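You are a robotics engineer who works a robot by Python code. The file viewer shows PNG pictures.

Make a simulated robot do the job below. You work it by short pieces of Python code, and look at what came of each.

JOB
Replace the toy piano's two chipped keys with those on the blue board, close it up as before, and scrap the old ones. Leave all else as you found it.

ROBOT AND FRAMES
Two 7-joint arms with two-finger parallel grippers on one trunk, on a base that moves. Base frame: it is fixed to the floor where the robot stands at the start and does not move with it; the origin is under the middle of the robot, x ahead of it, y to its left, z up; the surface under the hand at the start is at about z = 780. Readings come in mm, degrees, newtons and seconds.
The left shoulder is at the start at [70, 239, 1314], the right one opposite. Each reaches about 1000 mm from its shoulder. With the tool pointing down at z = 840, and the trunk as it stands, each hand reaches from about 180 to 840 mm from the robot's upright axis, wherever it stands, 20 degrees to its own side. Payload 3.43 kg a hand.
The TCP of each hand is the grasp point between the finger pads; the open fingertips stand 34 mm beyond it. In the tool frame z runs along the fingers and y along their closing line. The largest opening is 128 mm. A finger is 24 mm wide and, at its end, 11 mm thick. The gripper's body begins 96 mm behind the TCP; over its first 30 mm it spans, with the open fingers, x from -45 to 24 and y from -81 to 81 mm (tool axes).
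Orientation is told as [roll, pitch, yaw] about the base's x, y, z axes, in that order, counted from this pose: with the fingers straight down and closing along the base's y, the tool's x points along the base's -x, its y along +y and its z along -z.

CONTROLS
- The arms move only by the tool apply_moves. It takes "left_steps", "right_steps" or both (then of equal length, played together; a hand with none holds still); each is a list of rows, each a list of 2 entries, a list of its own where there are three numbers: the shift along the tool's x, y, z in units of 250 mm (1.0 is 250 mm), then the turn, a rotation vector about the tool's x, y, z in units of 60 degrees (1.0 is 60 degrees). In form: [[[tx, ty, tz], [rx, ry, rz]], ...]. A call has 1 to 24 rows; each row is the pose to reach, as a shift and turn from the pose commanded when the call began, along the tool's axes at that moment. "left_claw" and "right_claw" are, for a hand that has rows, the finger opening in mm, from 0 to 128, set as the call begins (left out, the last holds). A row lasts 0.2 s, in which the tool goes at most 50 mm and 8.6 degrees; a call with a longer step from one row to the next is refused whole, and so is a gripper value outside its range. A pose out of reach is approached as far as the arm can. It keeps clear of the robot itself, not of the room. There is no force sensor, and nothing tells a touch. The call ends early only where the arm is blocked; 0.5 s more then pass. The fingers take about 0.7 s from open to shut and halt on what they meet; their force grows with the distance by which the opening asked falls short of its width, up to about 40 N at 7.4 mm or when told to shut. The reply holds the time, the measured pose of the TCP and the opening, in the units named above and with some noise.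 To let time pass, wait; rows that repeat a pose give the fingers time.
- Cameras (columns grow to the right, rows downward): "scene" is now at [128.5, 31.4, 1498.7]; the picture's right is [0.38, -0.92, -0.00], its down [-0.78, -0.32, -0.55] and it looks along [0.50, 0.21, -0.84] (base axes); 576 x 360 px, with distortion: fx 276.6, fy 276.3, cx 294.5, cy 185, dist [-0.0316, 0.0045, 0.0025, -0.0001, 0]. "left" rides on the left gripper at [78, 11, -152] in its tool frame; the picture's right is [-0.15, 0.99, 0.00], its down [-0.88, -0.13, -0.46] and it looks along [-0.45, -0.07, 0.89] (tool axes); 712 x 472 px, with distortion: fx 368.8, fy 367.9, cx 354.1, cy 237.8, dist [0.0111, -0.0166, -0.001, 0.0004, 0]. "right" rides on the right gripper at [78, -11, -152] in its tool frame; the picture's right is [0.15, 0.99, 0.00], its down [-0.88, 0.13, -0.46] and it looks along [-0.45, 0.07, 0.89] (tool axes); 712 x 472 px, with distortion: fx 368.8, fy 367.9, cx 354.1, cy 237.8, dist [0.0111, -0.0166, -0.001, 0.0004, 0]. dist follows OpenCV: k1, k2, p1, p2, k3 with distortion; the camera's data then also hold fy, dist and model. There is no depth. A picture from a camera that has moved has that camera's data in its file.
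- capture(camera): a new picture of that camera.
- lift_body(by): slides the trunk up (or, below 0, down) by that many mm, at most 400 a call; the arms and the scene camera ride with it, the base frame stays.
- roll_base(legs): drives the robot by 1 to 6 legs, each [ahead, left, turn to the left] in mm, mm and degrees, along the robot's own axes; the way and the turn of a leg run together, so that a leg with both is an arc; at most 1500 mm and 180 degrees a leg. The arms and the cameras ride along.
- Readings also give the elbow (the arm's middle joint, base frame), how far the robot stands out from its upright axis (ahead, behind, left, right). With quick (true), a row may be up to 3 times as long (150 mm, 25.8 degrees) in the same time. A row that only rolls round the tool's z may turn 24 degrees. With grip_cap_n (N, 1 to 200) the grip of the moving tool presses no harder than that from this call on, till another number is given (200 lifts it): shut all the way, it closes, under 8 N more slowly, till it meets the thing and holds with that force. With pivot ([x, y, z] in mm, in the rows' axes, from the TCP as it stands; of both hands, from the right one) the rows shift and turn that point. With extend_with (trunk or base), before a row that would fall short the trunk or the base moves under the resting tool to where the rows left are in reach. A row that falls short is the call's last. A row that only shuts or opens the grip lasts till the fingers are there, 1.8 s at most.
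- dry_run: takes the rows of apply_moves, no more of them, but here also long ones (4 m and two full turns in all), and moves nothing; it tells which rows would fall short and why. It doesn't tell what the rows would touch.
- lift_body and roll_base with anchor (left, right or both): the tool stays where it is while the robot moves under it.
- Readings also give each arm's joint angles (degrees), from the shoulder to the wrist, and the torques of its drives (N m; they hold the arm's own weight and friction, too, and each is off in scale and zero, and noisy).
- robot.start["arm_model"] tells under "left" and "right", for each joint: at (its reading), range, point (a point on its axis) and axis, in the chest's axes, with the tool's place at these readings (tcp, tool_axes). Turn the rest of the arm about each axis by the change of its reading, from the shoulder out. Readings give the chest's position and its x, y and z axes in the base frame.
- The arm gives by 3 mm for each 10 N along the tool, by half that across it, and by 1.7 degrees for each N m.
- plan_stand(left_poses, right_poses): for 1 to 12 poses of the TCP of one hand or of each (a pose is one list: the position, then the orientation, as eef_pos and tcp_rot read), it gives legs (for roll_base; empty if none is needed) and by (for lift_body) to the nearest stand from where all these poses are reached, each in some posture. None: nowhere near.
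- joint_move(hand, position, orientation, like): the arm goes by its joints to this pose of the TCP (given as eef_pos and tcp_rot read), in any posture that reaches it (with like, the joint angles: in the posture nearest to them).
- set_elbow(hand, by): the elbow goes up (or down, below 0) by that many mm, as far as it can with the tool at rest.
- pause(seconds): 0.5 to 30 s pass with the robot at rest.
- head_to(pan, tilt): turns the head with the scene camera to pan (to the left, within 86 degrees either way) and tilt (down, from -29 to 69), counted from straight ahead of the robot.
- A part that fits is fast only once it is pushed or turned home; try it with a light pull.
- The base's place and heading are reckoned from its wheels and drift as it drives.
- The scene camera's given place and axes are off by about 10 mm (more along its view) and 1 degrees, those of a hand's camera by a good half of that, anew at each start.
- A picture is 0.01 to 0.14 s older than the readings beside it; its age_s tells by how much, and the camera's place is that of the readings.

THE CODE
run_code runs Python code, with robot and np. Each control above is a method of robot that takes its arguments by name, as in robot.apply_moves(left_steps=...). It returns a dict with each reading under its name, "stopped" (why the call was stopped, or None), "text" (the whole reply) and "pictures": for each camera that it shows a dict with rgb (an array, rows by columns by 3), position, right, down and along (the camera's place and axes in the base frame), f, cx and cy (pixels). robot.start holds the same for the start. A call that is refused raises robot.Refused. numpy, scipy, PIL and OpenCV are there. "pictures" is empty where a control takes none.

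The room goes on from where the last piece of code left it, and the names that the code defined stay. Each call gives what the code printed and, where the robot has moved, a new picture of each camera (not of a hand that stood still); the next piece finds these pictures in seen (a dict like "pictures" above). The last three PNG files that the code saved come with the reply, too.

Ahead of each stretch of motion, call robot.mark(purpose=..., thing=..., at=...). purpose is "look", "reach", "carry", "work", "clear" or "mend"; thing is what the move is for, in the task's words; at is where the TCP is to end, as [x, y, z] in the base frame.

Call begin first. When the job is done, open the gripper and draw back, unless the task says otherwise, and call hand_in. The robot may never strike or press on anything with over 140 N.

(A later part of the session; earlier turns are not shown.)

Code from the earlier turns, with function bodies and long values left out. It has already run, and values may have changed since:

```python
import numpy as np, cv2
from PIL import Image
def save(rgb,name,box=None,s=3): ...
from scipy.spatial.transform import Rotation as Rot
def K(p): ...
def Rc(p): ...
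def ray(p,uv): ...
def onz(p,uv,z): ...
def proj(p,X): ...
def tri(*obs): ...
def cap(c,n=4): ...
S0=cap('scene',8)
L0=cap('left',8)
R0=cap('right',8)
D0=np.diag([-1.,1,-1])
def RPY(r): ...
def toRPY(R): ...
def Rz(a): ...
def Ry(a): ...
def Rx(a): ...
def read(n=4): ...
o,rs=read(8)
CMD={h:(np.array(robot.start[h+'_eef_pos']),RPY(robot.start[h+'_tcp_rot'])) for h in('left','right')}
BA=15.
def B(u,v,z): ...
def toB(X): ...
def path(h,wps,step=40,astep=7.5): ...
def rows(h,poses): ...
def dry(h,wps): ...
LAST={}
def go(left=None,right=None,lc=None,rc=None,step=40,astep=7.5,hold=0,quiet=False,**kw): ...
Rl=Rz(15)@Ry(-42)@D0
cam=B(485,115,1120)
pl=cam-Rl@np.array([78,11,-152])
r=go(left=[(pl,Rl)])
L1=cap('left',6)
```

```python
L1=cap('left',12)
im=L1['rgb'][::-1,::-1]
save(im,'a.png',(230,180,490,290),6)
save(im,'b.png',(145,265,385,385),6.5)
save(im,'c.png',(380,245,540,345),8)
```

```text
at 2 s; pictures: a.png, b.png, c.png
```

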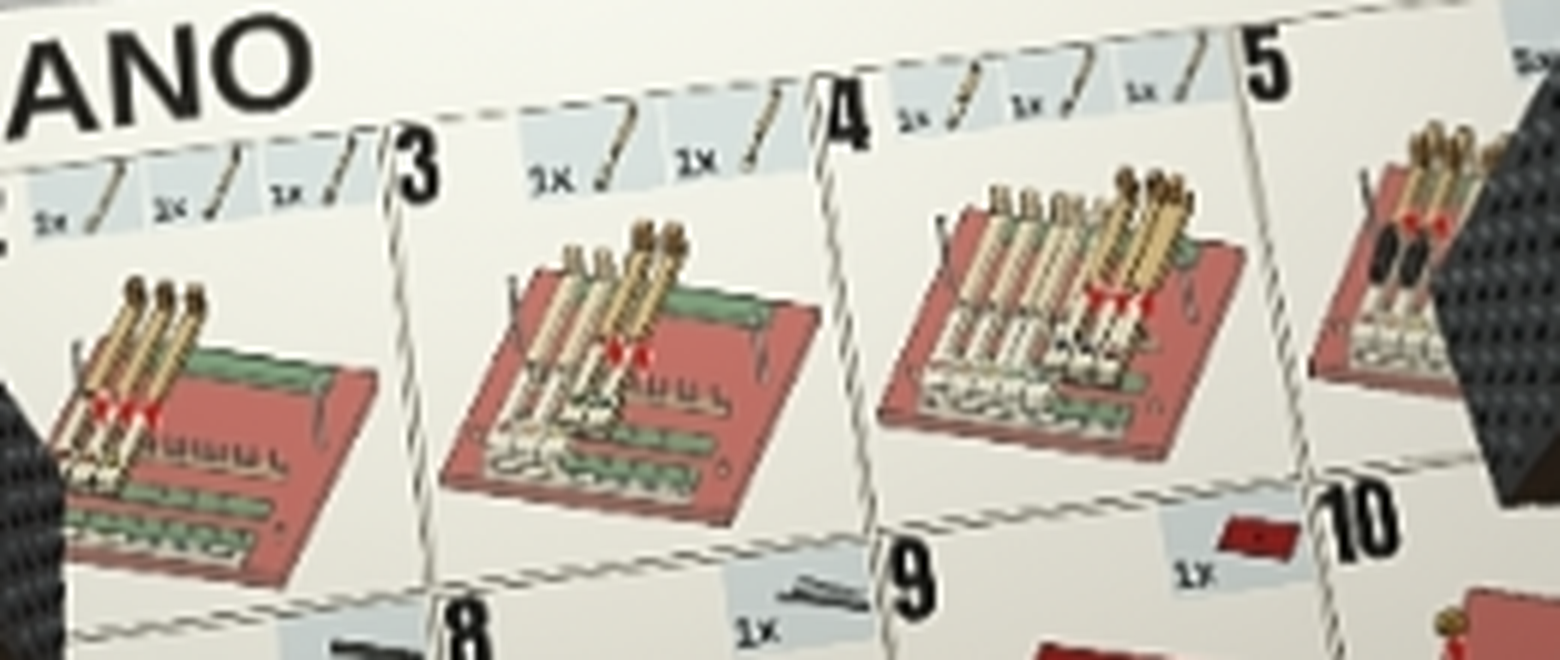

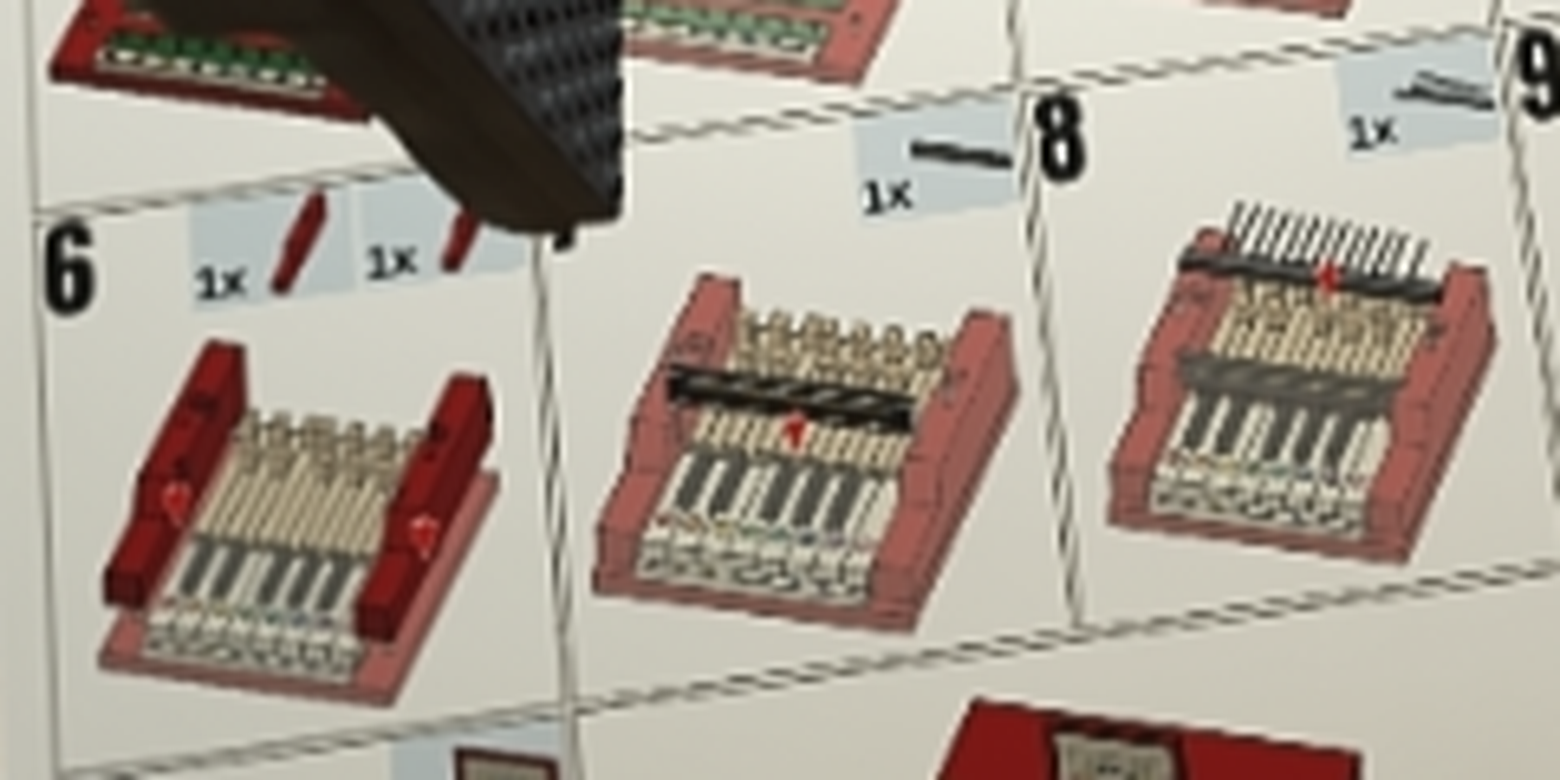

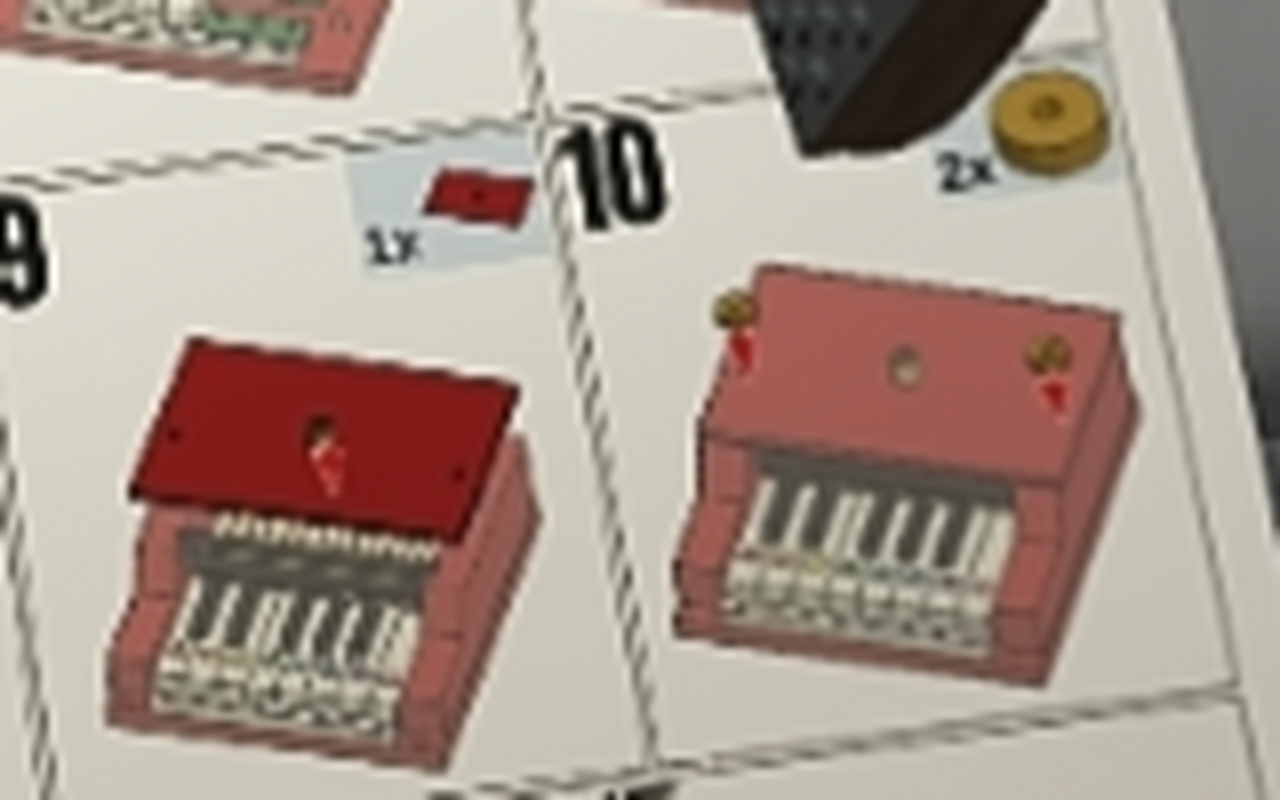

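```python
from PIL import ImageDraw
def grid(p,name,box,s=6,pts=None,stepg=10,gam=1.0,ret=False):
    rgb=p['rgb'] if isinstance(p,dict) else p
    if gam!=1: rgb=(255*(rgb/255.)**gam).astype(np.uint8)
    box=[int(b) for b in box]
    im=Image.fromarray(rgb).crop(box); im=im.resize((im.width*s,im.height*s),Image.BICUBIC); d=ImageDraw.Draw(im)
    f=lambda x,y:((x-box[0]+.5)*s,(y-box[1]+.5)*s)
    for x in range(-(-box[0]//stepg)*stepg,box[2],stepg):
        X=f(x,0)[0]; d.line([(X,0),(X,7)],fill=(0,255,255)); d.text((X+2,7),str(x),fill=(0,255,255))
        for y in range(-(-box[1]//stepg)*stepg,box[3],stepg):
            Y=f(0,y)[1]; d.point([(X,Y),(X+1,Y),(X-1,Y),(X,Y+1),(X,Y-1)],fill=(0,255,255))
    for y in range(-(-box[1]//stepg)*stepg,box[3],stepg):
        Y=f(0,y)[1]; d.line([(0,Y),(7,Y)],fill=(0,255,255)); d.text((9,Y-5),str(y),fill=(0,255,255))
    if pts is not None:
        for q in np.atleast_2d(pts):
            X,Y=f(*q); d.ellipse([X-2,Y-2,X+2,Y+2],outline=(255,0,255))
    if name: im.save(name)
    if ret: return im
def montage(ims,name,cols=2):
    w=max(i.width for i in ims);h=max(i.height for i in ims);n=len(ims)
    M=Image.new('RGB',(w*cols,h*(-(-n//cols))))
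    for k,i in enumerate(ims): M.paste(i,(w*(k%cols),h*(k//cols)))
    M.save(name)
def toolpts(h,r,T): return np.array(r[h+'_eef_pos'])+np.array(T,float)@RPY(r[h+'_tcp_rot']).T
T=[[x,y,z] for y in(-64,64) for x in(-12,12) for z in(34,20,0)]
a=proj(L1,toolpts('left',LAST,T)); b=proj(R0,toolpts('right',robot.start,T))
print(a.round(1),b.round(1))
montage([grid(L1,None,(190,190,270,270),8,a,gam=.6,ret=1),grid(L1,None,(450,160,530,240),8,a,gam=.6,ret=1),grid(R0,None,(170,160,250,240),8,b,gam=.6,ret=1),grid(R0,None,(445,195,525,275),8,b,gam=.6,ret=1)],'a.png')
```

```text
[[248.  244. ]
 [241.3 256.3]
 [230.1 276.8]
 [235.7 205.2]
 [227.8 215.6]
 [214.4 233.2]
 [475.9 213.7]
 [483.9 224.6]
 [497.5 242.8]
 [476.1 171.4]
 [484.6 179.9]
 [499.1 194.5]] [[236.7 213.8]
 [229.1 224.5]
 [216.2 242.5]
 [236.8 172. ]
 [228.6 180.5]
 [214.9 194.9]
 [462.  243.4]
 [468.7 255.5]
 [480.  275.8]
 [474.2 205. ]
 [482.2 215.3]
 [495.6 232.6]]
at 2 s; pictures: a.png
```

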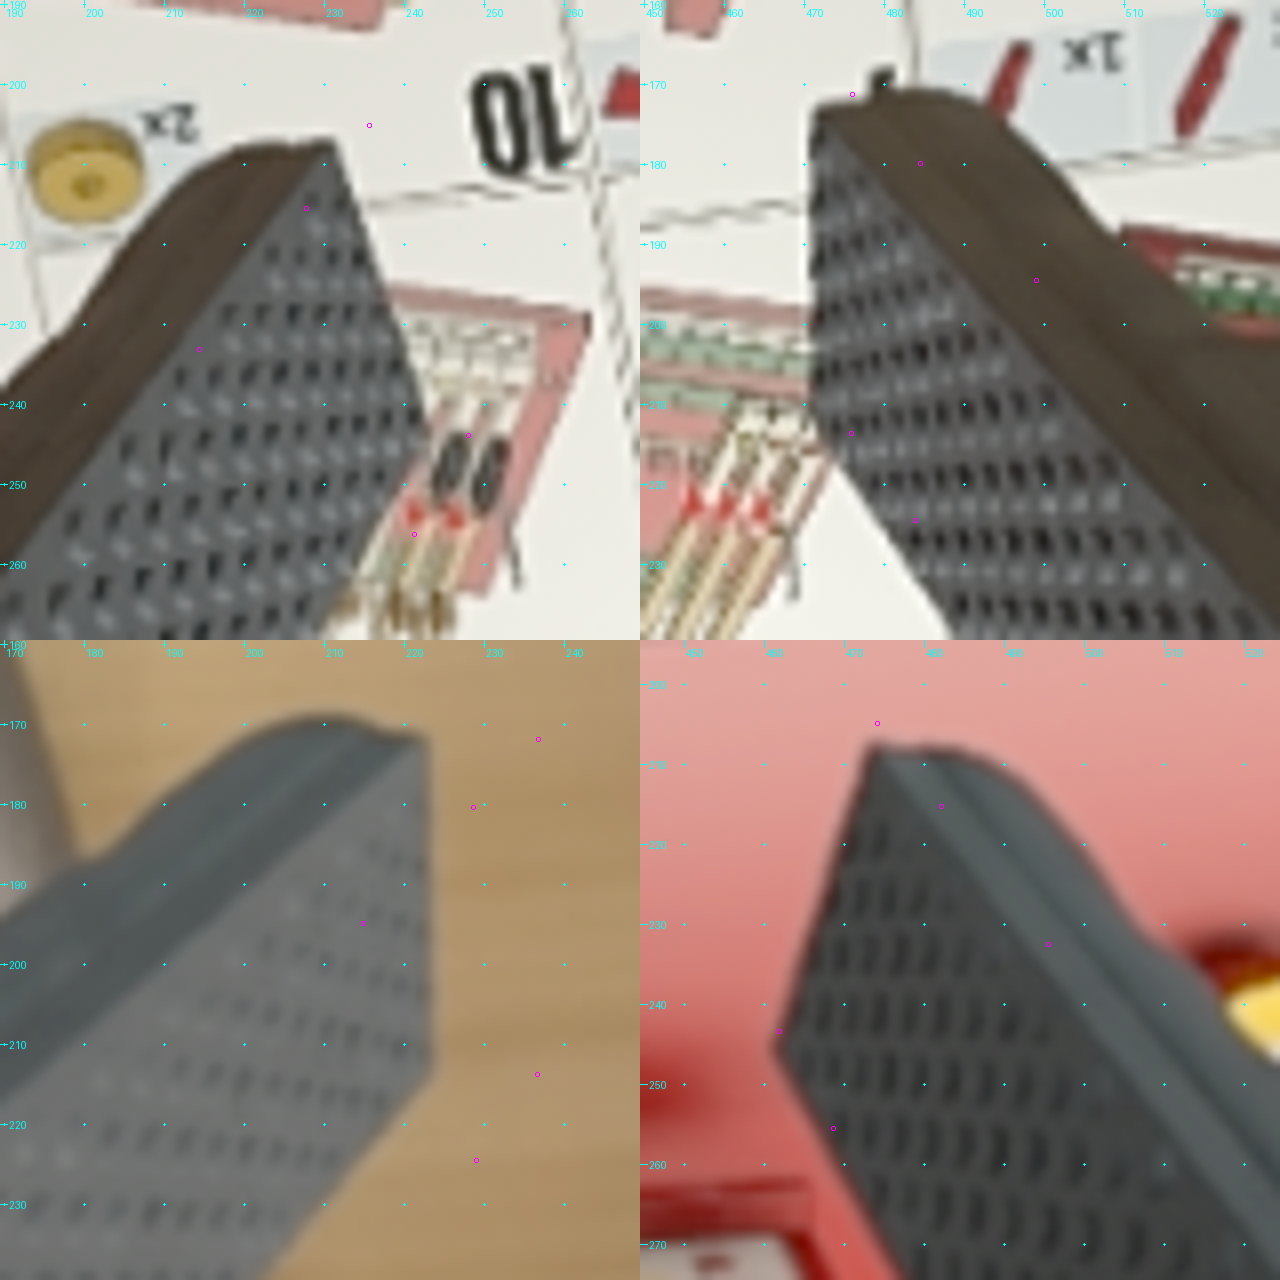

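```python
def blob(p,uv,r=9,thr=0.5,dbg=False):
    # subpixel centroid of a uniformly coloured spot around uv
    from scipy import ndimage as ni
    x,y=int(round(uv[0])),int(round(uv[1])); im=p['rgb'][y-r:y+r+1,x-r:x+r+1].astype(float)
    im=cv2.resize(im,None,fx=4,fy=4,interpolation=cv2.INTER_CUBIC); c=im.shape[0]//2
    col=np.median(im[c-4:c+4,c-4:c+4].reshape(-1,3),0); d=np.linalg.norm(im-col,axis=2)
    bd=np.concatenate([d[0],d[-1],d[:,0],d[:,-1]]); m=d<thr*np.median(bd)
    l,n=ni.label(m); m=ni.binary_fill_holes(l==l[c,c]); yy,xx=np.nonzero(m)
    return np.array([x-r+(xx.mean()+.5)/4-.5,y-r+(yy.mean()+.5)/4-.5])
names=['red','yel','grn','teal','pur','pink']
aL=[(140.5,102),(108,117.5),(93,124.5),(77.5,131.5),(48.5,145.8),(34.5,152.8)]
aR=[(489,123.5),(446,127),(425.3,128.8),(404,130.5),(362.5,134),(342,135.3)]
dL=[blob(L0,a,7) for a in aL]; dR=[blob(R0,a,7) for a in aR]
print(np.round(dL,1),np.round(dR,1))
montage([grid(R0,None,(290,70,550,335),4,dR,ret=1),grid(L0,None,(0,45,280,325),4,dL,ret=1)],'a.png')
grid(S0,'b.png',(315,135,435,255),9)
montage([grid(L0,None,(255,160,560,380),4,ret=1),grid(L1,None,(145,0,600,215),3,ret=1)],'c.png',1)
```

```text
[[139.8 101.7]
 [107.8 116.9]
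 [ 92.3 124.2]
 [ 77.2 131.4]
 [ 47.9 145.4]
 [ 33.6 152.4]] [[488.6 123. ]
 [445.8 126.5]
 [424.8 128.3]
 [403.8 130. ]
 [362.1 133.4]
 [341.1 135.1]]
at 2 s; pictures: b.png, c.png
```

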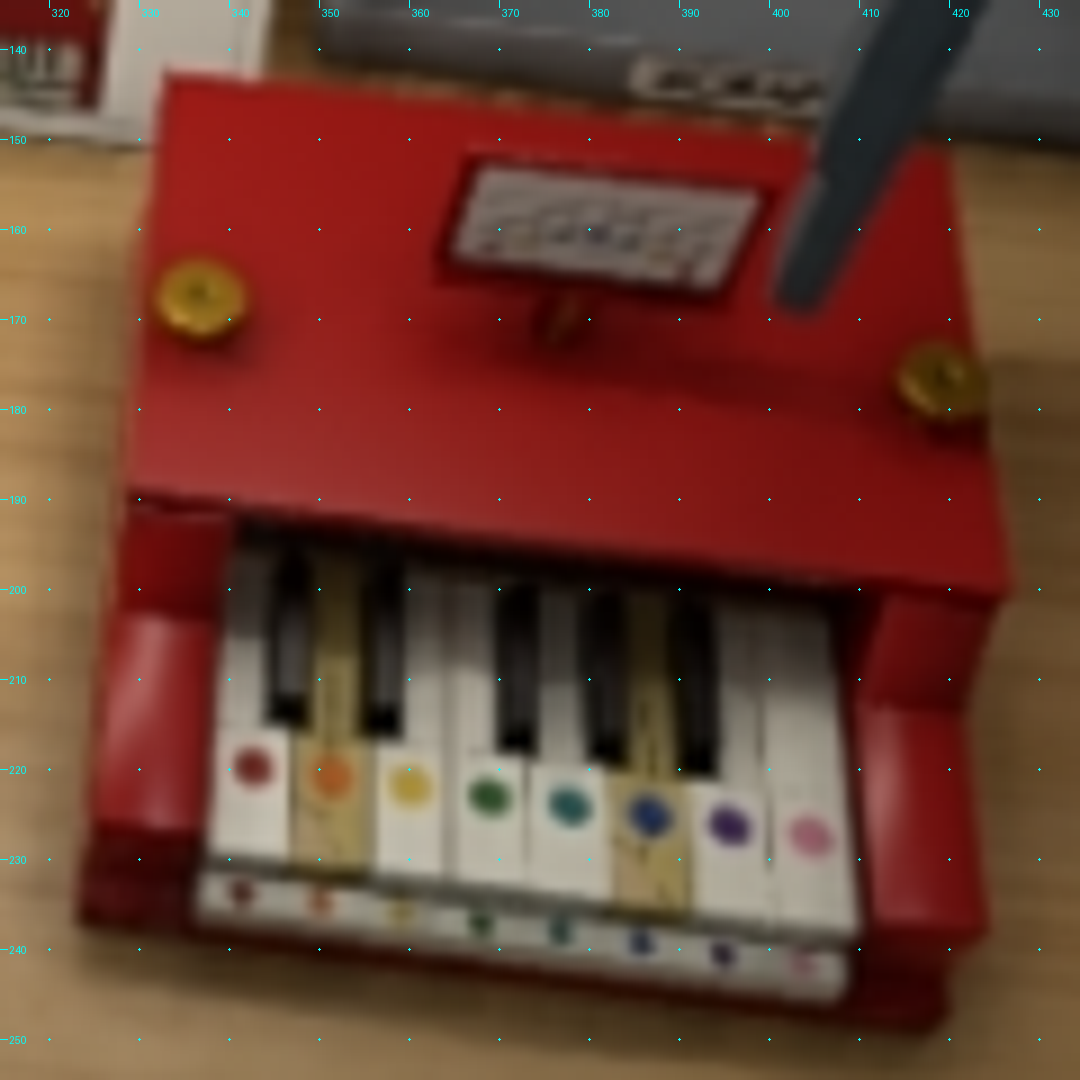

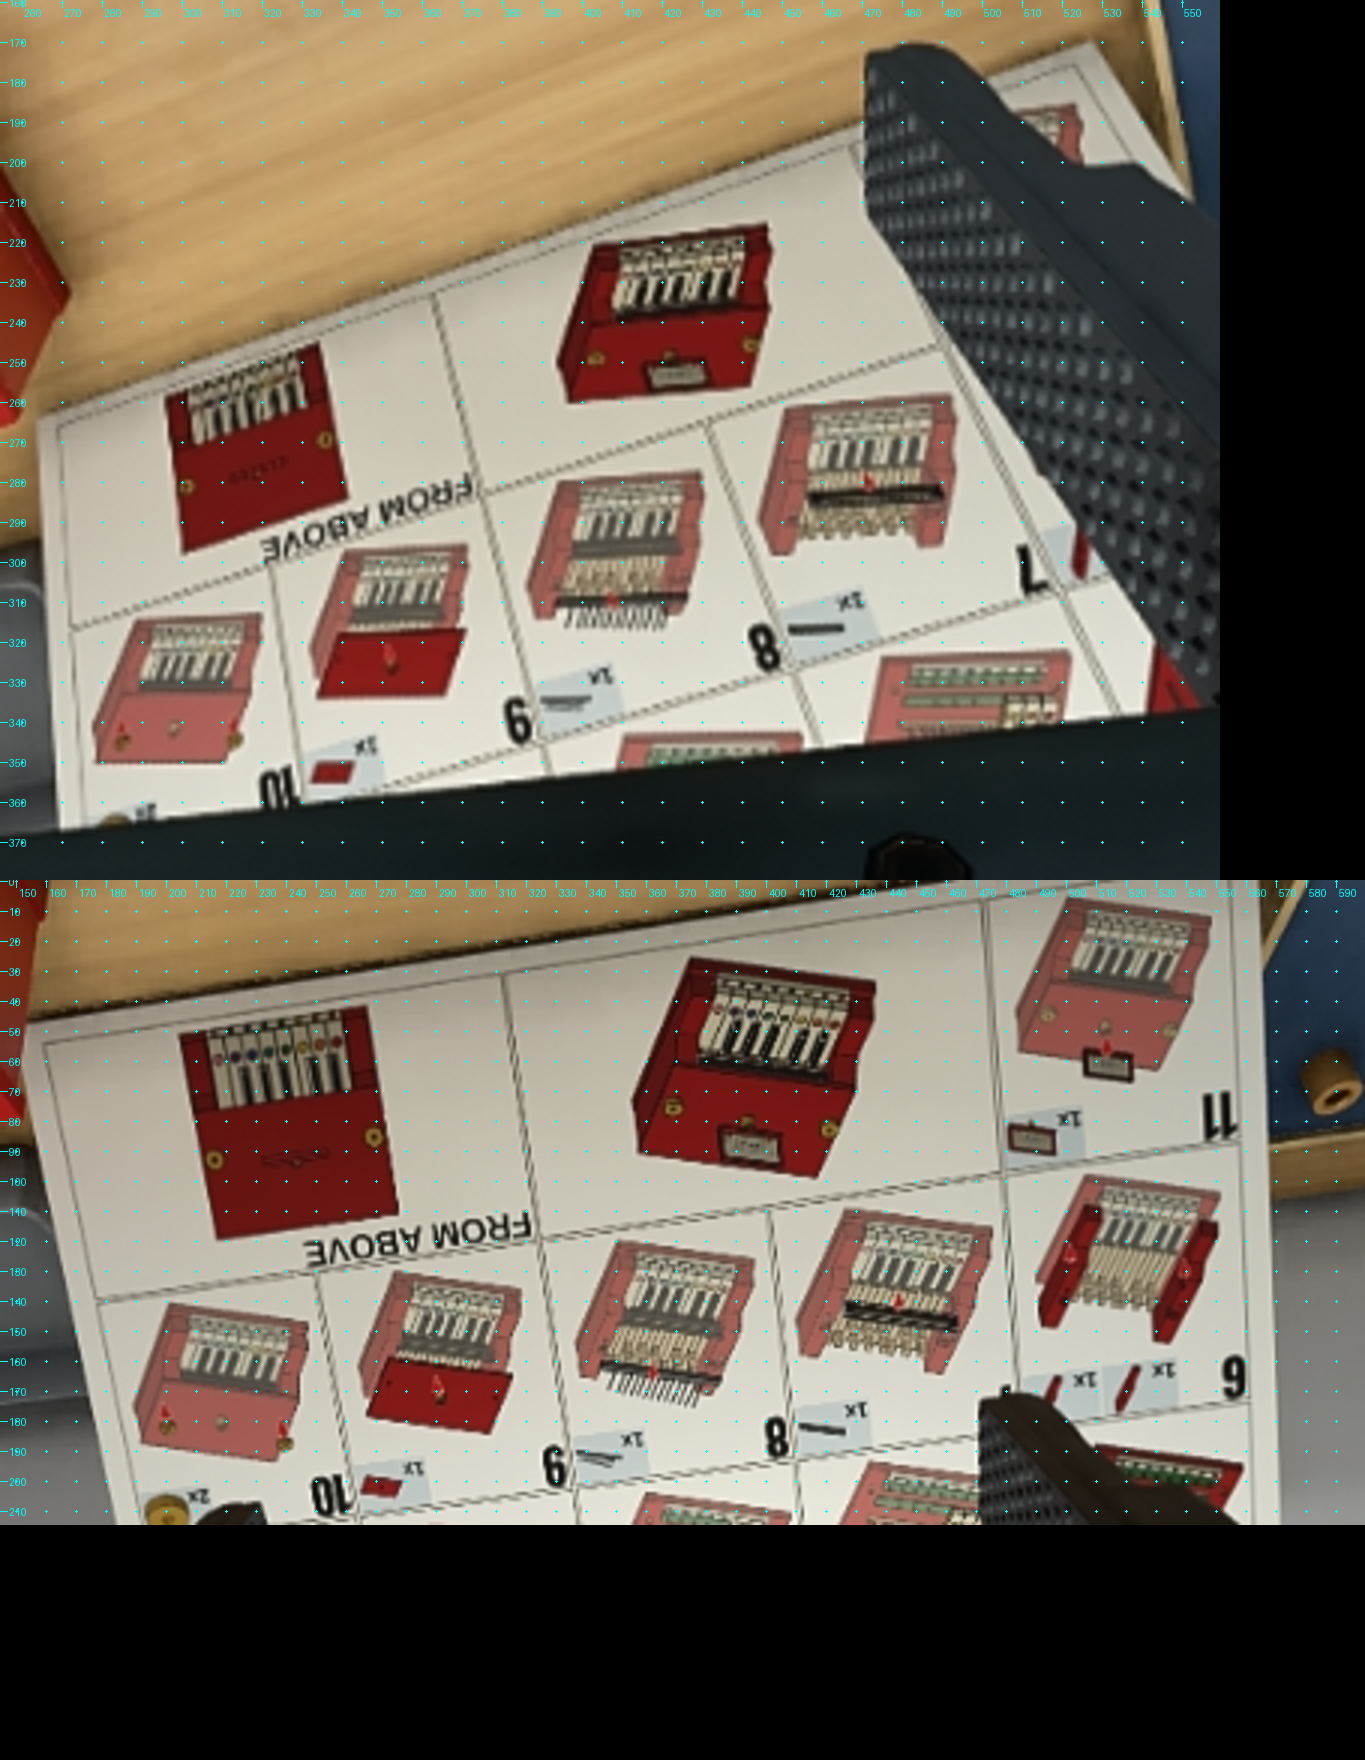

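```python
from scipy.optimize import least_squares
PIC={};OBS=[];TOBS=[];CAL={c:np.zeros(6) for c in('left','right','scene')};PT={};PCOR={}
def addpic(name,p,c,r):
    p['cam']=c; p['name']=name
    if c!='scene': p['tp']=np.array(r[c+'_eef_pos']); p['tR']=RPY(r[c+'_tcp_rot']); p['gap']=r[c+'_finger_gap']
    PIC[name]=p; return p
addpic('S0',S0,'scene',None);addpic('L0',L0,'left',robot.start);addpic('R0',R0,'right',robot.start);addpic('L1',L1,'left',LAST)
def pose(p,cal=None,pc=None):
    cal=CAL[p['cam']] if cal is None else cal
    R=Rc(p); pos=np.array(p['position'],float)+R.T@cal[3:]; R=Rot.from_rotvec(np.radians(cal[:3])).as_matrix()@R
    if pc is not None: pos=pos+pc[3:]; R=R@Rot.from_rotvec(np.radians(pc[:3])).as_matrix()
    return pos,R
def pj(p,pos,R,X):
    Xc=(np.atleast_2d(X)-pos)@R.T; x=Xc[:,0]/Xc[:,2];y=Xc[:,1]/Xc[:,2];k1,k2,p1,p2,_=p['dist'];r2=x*x+y*y;f=1+k1*r2+k2*r2*r2
    return np.stack([p['f']*(x*f+2*p1*x*y+p2*(r2+2*x*x))+p['cx'],p['fy']*(y*f+p1*(r2+2*y*y)+2*p2*x*y)+p['cy']],1)
def C(p,usepc=True):
    pos,R=pose(p,None,PCOR.get(p['name']) if usepc else None); q=dict(p); q.update(position=pos,right=R[0],down=R[1],along=R[2]); return q
def ob(pic,**k):
    for n,uv in k.items():
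        OBS[:]=[o for o in OBS if not(o[0]==pic and o[1]==n)]; OBS.append((pic,n,np.array(uv,float)))
def ba(verbose=True,sp=0.4,sa=0.07):
    cnt={}
    for o in OBS: cnt[o[1]]=cnt.get(o[1],0)+1
    obs=[o for o in OBS if cnt[o[1]]>1]; pn=sorted({o[1] for o in obs}); pics=sorted({o[0] for o in obs}); cams=['left','right','scene']
    X0=[tri(*[(C(PIC[o[0]]),o[2]) for o in obs if o[1]==n])[0] for n in pn]
    x0=np.concatenate([CAL[c] for c in cams]+[np.zeros(6*len(pics))]+X0+[[12,34]])
    by={k:([pn.index(o[1]) for o in obs if o[0]==k],np.array([o[2] for o in obs if o[0]==k])) for k in pics}
    def un(x): return {c:x[6*i:6*i+6] for i,c in enumerate(cams)},{k:x[18+6*i:24+6*i] for i,k in enumerate(pics)},x[18+6*len(pics):-2].reshape(-1,3)
    def f(x):
        cal,pc,X=un(x); res=[]
        for k in pics:
            p=PIC[k]; res.append((pj(p,*pose(p,cal[p['cam']],pc[k]),X[by[k][0]])-by[k][1]).ravel()/0.4)
        for k,T,uv in TOBS:
            p=PIC[k]; T=np.array([T[0]/12*x[-2],T[1],x[-1]]); res.append((pj(p,*pose(p,cal[p['cam']]),p['tp']+p['tR']@T)[0]-uv)/0.5)
        for c in cams: res.append(cal[c]/(np.array([1,1,1,10,10,15]) if c=='scene' else np.array([.6,.6,.6,5,5,7])))
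        for k in pics: res.append(pc[k]/np.array([sa]*3+[sp]*3))
        res.append((x[-2:]-[12,34])/0.4)
        return np.concatenate(res)
    s=least_squares(f,x0,loss='soft_l1',f_scale=2.5); cal,pc,X=un(s.x); CAL.update(cal); PCOR.update(pc)
    cov=np.linalg.inv(s.jac.T@s.jac); sd=np.sqrt(np.diag(cov))
    for n,x in zip(pn,X): PT[n]=x
    if verbose:
        for i,c in enumerate(cams): print(c,cal[c].round(2),'+-',sd[6*i:6*i+6].round(2))
        print('tip',s.x[-2:].round(2),'cost',round(s.cost,1),len(s.fun)-len(s.x))
        for k in pics:
            p=PIC[k]; e=pj(p,*pose(p,cal[p['cam']],pc[k]),X[by[k][0]])-by[k][1]; print(k,'rms',np.sqrt((e**2).mean()).round(2),'pc',pc[k].round(2),[(pn[j],ee.round(1).tolist()) for j,ee in zip(by[k][0],e) if np.abs(ee).max()>1])
        for k,T,uv in TOBS:
            p=PIC[k];T=np.array([T[0]/12*s.x[-2],T[1],s.x[-1]]); e=pj(p,*pose(p),p['tp']+p['tR']@T)[0]-uv
            if np.abs(e).max()>.7: print('tool',k,T,e.round(1))
    return dict(zip(pn,sd[18+6*len(pics):-2].reshape(-1,3)))
TOBS+=[('L1',(12,-64.1,34),np.array((231,206.5))),('L1',(-12,-64.1,34),np.array((243.3,244.5))),('L1',(12,64.1,34),np.array((471,172.3))),('L1',(-12,64.1,34),np.array((470.6,213.3))),
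('R0',(12,-64,34),np.array((223,171.3))),('R0',(-12,-64,34),np.array((223.7,213.5))),('R0',(12,64,34),np.array((473,207))),('R0',(-12,64,34),np.array((460.8,245.7)))]
aS=[(342.6,219.7),(360,222),(368.9,223),(377.8,224.2),(395.6,226.2),(404.6,227.4)]
for n,a,b,c in zip(names,dL,dR,aS): ob('L0',**{n:a});ob('R0',**{n:b});ob('S0',**{n:blob(S0,c,4)})
ob('L0',s1=(269.25,266.5),s2=(301.25,281.25),s3=(336,269.5),s4=(403.5,249),s5=(442.5,246),s6=(298,342),s7=(407.25,309.5),s8=(471.5,280.5),nutL=(200.8,205.0),nutR=(50.8,264.3),lidFR=(12.5,222),lidBL=(259.5,264),lidBR=(100.5,319.5),lidFL=(187.5,145))
ob('L1',s1=(159.5,53.8),s2=(216.2,92.8),s3=(269.2,85.2),s4=(368.8,75.5),s5=(421.2,82.8),s6=(218.2,180.5),s7=(361.8,164.2),s8=(444.2,140.2))
ob('R0',nutR=(323.9,260.6),lidFR=(302.8,204.2),lidFL=(542.8,187),lidBR=(321,325.7))
ob('S0',nutL=(336.5,167.0),nutR=(419,176.5),lidFL=(328.5,189.3),lidFR=(427,200.3),lidBL=(332.8,142.5),lidBR=(419.7,151))
sd=ba()
for n in PT: print(n,toB(PT[n]).round(1),sd[n].round(1))
montage([grid(R0,None,(600,280,712,400),6,ret=1),grid(L0,None,(570,190,630,250),8,ret=1)],'a.png')
grid(S0,'b.png',(195,85,360,160),9)
```

```text
left [ 0.85 -0.06 -0.24  2.4  -3.22 -0.64] +- [0.33 0.19 0.1  0.76 1.17 0.54]
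right [-0.41 -0.1   0.26  3.4   0.17  9.9 ] +- [0.38 0.44 0.12 1.66 1.31 0.53]
scene [-0.18 -0.42 -1.4   0.08 -0.71 -3.13] +- [0.46 0.5  0.22 6.09 6.19 4.57]
tip [11.65 33.94] cost 10.4 56
L0 rms 0.1 pc [ 0.01  0.03  0.01  0.11 -0.07  0.02] []
L1 rms 0.09 pc [-0.01 -0.01 -0.   -0.06  0.07 -0.02] []
R0 rms 0.11 pc [ 0.01 -0.01 -0.02 -0.05  0.   -0.01] []
S0 rms 0.15 pc [-0.    0.    0.01 -0.   -0.    0.  ] []
grn [ 471.2 -164.   822. ] [1.7 1.5 2.8]
lidBL [708.8 -54.9 868. ] [2.8 1.6 4.2]
lidBR [ 697.3 -312.6  872.4] [2.5 2.1 3. ]
lidFL [537.5 -47.4 869.9] [1.5 1.2 2.6]
lidFR [ 528.7 -307.5  870.3] [1.7 1.9 2.7]
nutL [601.4 -66.  887.5] [1.7 1.5 3.2]
nutR [ 593.5 -292.3  885.6] [1.8 1.8 2.5]
pink [ 468.1 -258.8  821.4] [1.8 1.9 3. ]
pur [ 468.8 -234.8  821.7] [1.7 1.8 2.9]
red [473.5 -93.  822.4] [1.6 1.4 2.8]
s1 [754.6 -84.  790.1] [4.2 2.  4.2]
s2 [777.1 -32.6 831.3] [3.8 1.3 3.3]
s3 [779.4  23.5 830.6] [3.5 1.  3.2]
s4 [784. 127. 835.] [3.  1.2 2.9]
s5 [794.4 179.2 846. ] [2.8 1.5 2.7]
s6 [822.  -49.9 907.9] [3.5 1.3 2.3]
s7 [825.8 107.3 911.9] [2.9 1.  2.1]
s8 [825.2 196.6 898.4] [2.6 1.5 2.1]
teal [ 470.4 -187.6  821.9] [1.7 1.6 2.8]
yel [ 472.  -140.4  822.1] [1.7 1.5 2.8]
at 2 s; pictures: a.png, b.png
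```

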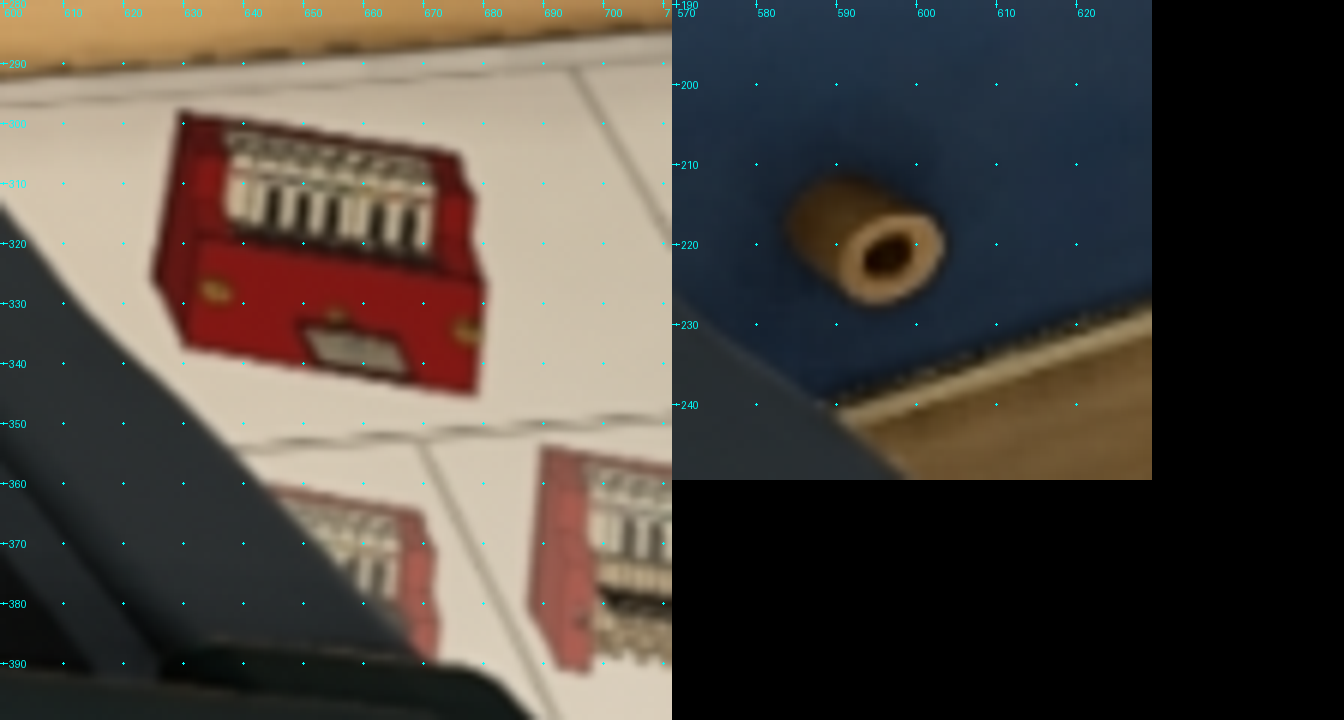

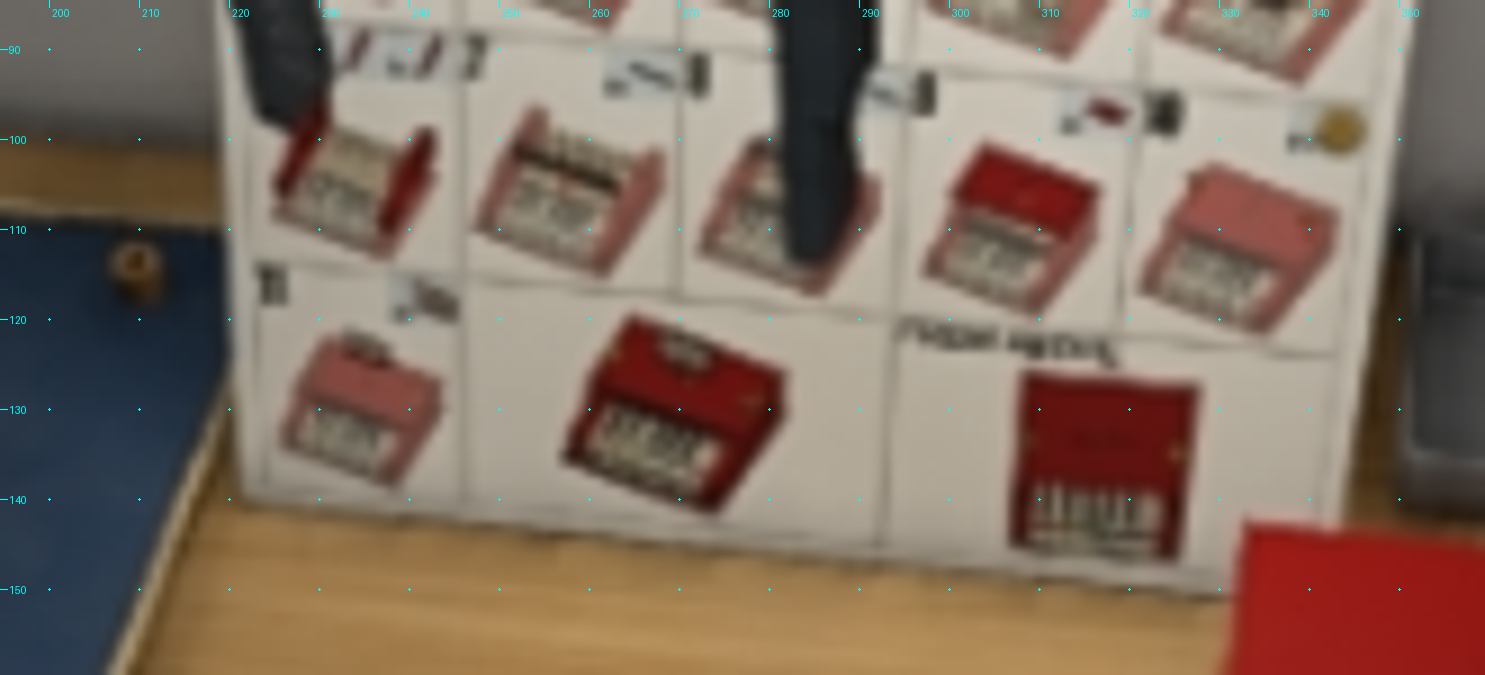

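```python
ob('R0',s4=(633.5,328),s5=(675.5,334.6))
ob('S0',s2=(325.5,134.8),sock=(209.6,113.7),shBL=(221.5,140.7),nutpic=(343.3,99))
ob('L0',sock=(596.7,221.4),shBL=(527.3,169.5)); ob('L1',sock=(589.3,72.2),nutpic=(200.2,211))
sd=ba(False); print({n:toB(PT[n]).round(1) for n in('nutL','nutR','sock','shBL')})
def DN(yaw,pitch=0): return Rz(yaw)@Ry(pitch)@D0
def snap(h,name,n=4):
    p=cap(h,n); return addpic(name,p,h,LAST)
n=PT['nutR']; t=np.array([n[0],n[1],1010.])
dry('right',[(t,DN(-77)),(t-[0,0,50],DN(-150)),(t-[0,0,100],DN(-210)),(t-[0,0,104],DN(-60)),(t-[0,0,104],DN(100))])
robot.mark(purpose='reach',thing="the lid's right thumb nut",at=[n[0],n[1],908.])
r=go(right=[(t,DN(-77))],rc=56)
R1=snap('right','R1')
grid(R1,'a.png',(100,0,620,360),2,proj(C(R1),[PT[k] for k in names+['nutL','nutR','lidFL','lidFR','lidBL','lidBR']]),20)
```

```text
{'nutL': array([601.4, -65.5, 888.6]), 'nutR': array([ 593.8, -291.9,  886.1]), 'sock': array([872.9, 398.5, 801.9]), 'shBL': array([764.1, 328.4, 779.7])}
right hand would fall short: row 2, 3 (row 2: joint 3, 7 at its end (1 is at the shoulder); short by 19.0 mm and 27.0 degrees; another posture of the arm reaches the last pose; with extend_with the robot looks for a place from which the rows are in reach)
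STOPPED t: 5.1
left_eef_pos: [592.8, 273.1, 1061.1]
left_tcp_rot: [-0.4, -42.0, 15.3]
left_finger_gap: 128.2
left_joint angles: [80.7, 49.5, -92.2, 132.2, -142.4, 93.6, -82.4]
left_joint torques: [23.0, -0.97, 10.62, 5.27, -0.41, 0.16, 0.63]
left_elbow: [368.2, 547.6, 1262.3]
right_eef_pos: [614.6, -116.3, 1029.9]
right_tcp_rot: [-0.4, -0.4, -59.2]
right_finger_gap: 56.2
right_joint angles: [116.8, 16.4, -140.7, 97.6, 118.0, -48.4, 117.6]
right_joint torques: [37.56, 17.99, 2.99, -3.64, 0.08, 0.09, -0.06]
right_elbow: [452.5, -335.4, 1477.0]
right joints allow a turn about the tool's z of: [60.0, -290.0]
trunk travel left (down, up): [-793.0, 147.0]
robot x, y, heading: [0.5, -2.8, -0.1]
stands out: [683.0, 299.0, 629.0, 402.0]
chest position: [-1.0, 16.7, 1311.9]
chest axes: [[1.0, 0.0024, -0.0002], [-0.0024, 0.9999, -0.0126], [0.0002, 0.0126, 0.9999]]
head pan, tilt: [22.4, 56.7]
stopped in row 10 (right hand): the arm was blocked; the commanded pose is now the measured one
Traceback (most recent call last):
  File "code11", line 12, in <module>
    r=go(right=[(t,DN(-77))],rc=56)
  File "code6", line 27, in go
    raise RuntimeError('stopped')
RuntimeError: stopped
at 5 s; pictures: scene, right, left
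```

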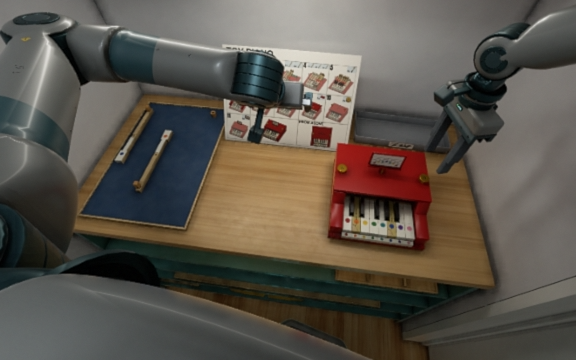

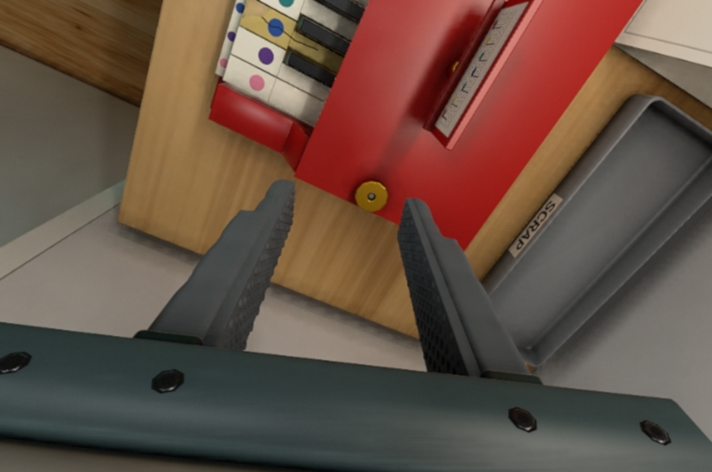

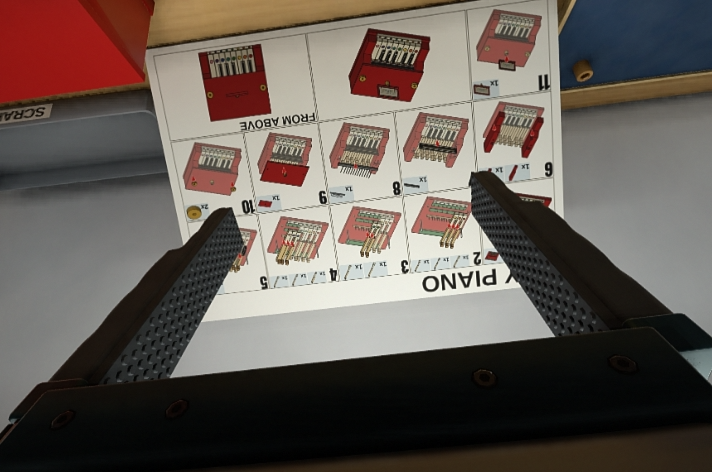

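```python
t=np.array([565.,-112,1065])
robot.mark(purpose='mend',thing='right elbow off the wall',at=list(t))
r=go(right=[(t,DN(-35))],step=20)
print(r['text'])
```

```text
STOPPED t: 6.1
left_eef_pos: [591.8, 266.8, 1062.6]
left_tcp_rot: [0.0, -42.0, 14.9]
left_finger_gap: 128.2
left_joint angles: [80.5, 49.7, -92.3, 132.2, -142.6, 93.4, -82.5]
left_joint torques: [22.78, -1.63, 10.38, 5.13, -0.51, 0.04, 0.6]
left_elbow: [363.2, 549.0, 1260.3]
right_eef_pos: [612.5, -116.8, 1029.5]
right_tcp_rot: [-0.5, 0.1, -58.6]
right_finger_gap: 56.2
right_joint angles: [117.0, 15.2, -141.5, 97.3, 119.5, -47.7, 116.5]
right_joint torques: [30.8, 9.24, 3.76, -4.51, -0.16, -0.04, -0.1]
right_elbow: [457.2, -329.4, 1479.5]
right joints allow a turn about the tool's z of: [60.0, -290.0]
trunk travel left (down, up): [-794.0, 146.0]
robot x, y, heading: [-1.2, -1.8, 0.2]
stands out: [682.0, 299.0, 624.0, 400.0]
chest position: [-0.7, 10.0, 1313.2]
chest axes: [[1.0, 0.0007, 0.0001], [-0.0007, 1.0, -0.0076], [-0.0001, 0.0076, 1.0]]
head pan, tilt: [22.4, 56.7]
stopped in row 1 (right hand): the arm was blocked; the commanded pose is now the measured one
Traceback (most recent call last):
  File "code12", line 4, in <module>
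    r=go(right=[(t,DN(-35))],step=20)
  File "code6", line 27, in go
    raise RuntimeError('stopped')
RuntimeError: stopped
at 6 s; pictures: scene, left
```

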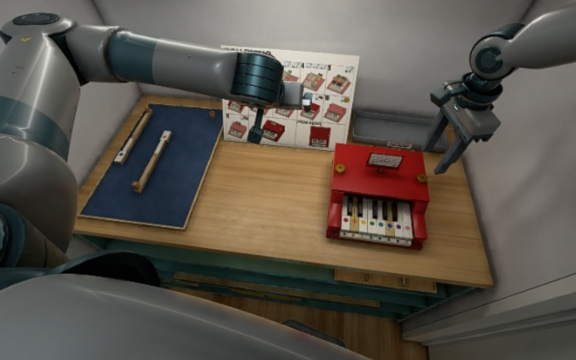

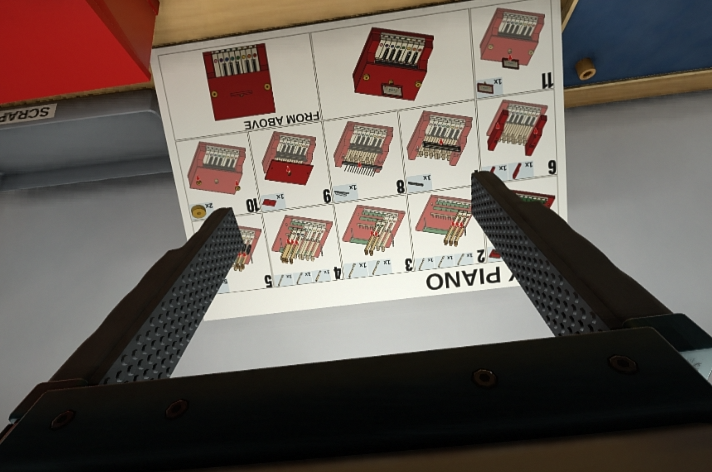

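```python
def sync(r):
    LAST.clear(); LAST.update(r)
    for h in('left','right'): CMD[h]=(np.array(r[h+'_eef_pos']),RPY(r[h+'_tcp_rot']))
d=B(0,110,0)
robot.mark(purpose='mend',thing='right elbow off the wall',at=list(np.array(LAST['right_eef_pos'])+d))
r=robot.roll_base(legs=[[float(d[0]),float(d[1]),0]]); sync(r); print(r['text'])
print(toB(r['right_elbow']),toB(r['left_elbow']))
```

```text
t: 8.1
left_eef_pos: [565.9, 371.3, 1061.6]
left_tcp_rot: [0.2, -41.9, 14.9]
left_finger_gap: 128.2
left_joint angles: [80.5, 50.8, -92.2, 132.8, -142.8, 92.8, -82.6]
left_joint torques: [22.13, -0.05, 10.29, 5.6, -0.62, 0.24, 0.69]
left_elbow: [331.6, 657.9, 1263.0]
right_eef_pos: [585.4, -11.8, 1029.5]
right_tcp_rot: [-0.5, 0.3, -58.8]
right_finger_gap: 56.2
right_joint angles: [117.4, 14.6, -141.4, 97.8, 119.3, -47.6, 117.8]
right_joint torques: [26.83, -1.13, 5.33, -3.71, 0.07, 0.16, -0.02]
right_elbow: [426.3, -218.5, 1483.5]
trunk travel left (down, up): [-793.0, 147.0]
robot x, y, heading: [-28.4, 105.5, -0.1]
stands out: [684.0, 299.0, 621.0, 407.0]
chest position: [-23.1, 108.0, 1312.2]
chest axes: [[1.0, 0.0008, -0.0045], [-0.0008, 1.0, 0.0], [0.0045, 0.0, 1.0]]
head pan, tilt: [22.4, 56.7]
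[ 355.22221839 -321.38935197 1483.5       ] [ 490.57805377  549.65820576 1263.        ]
at 8 s; pictures: scene, right, left
```

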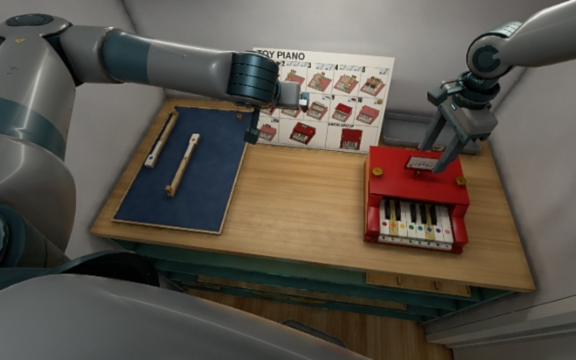

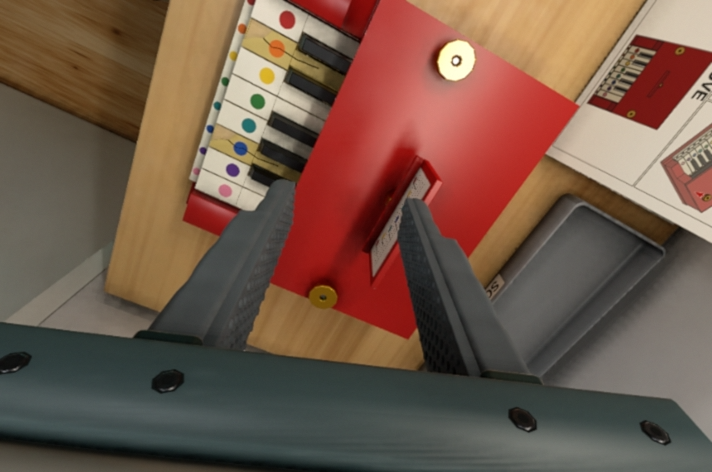

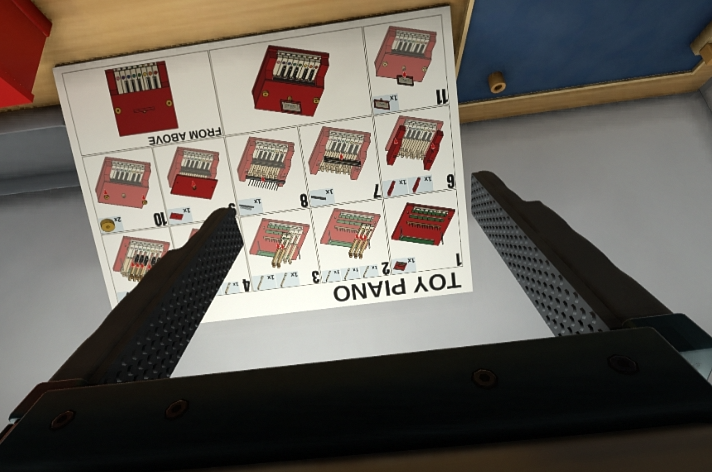

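```python
R2=snap('right','R2',6); L2=snap('left','L2',6); S2=snap('scene','S2',6)
grid(R2,'a.png',(170,0,600,350),3,proj(C(R2),[PT[k] for k in names+['nutL','nutR','lidFL','lidFR','lidBL','lidBR']]),20)
grid(S2,'b.png',(0,0,576,360),3,None,20,gam=.7)
save(L2['rgb'][::-1,::-1],'c.png',(230,170,620,300),4)
```

```text
at 8 s; pictures: a.png, b.png, c.png
```

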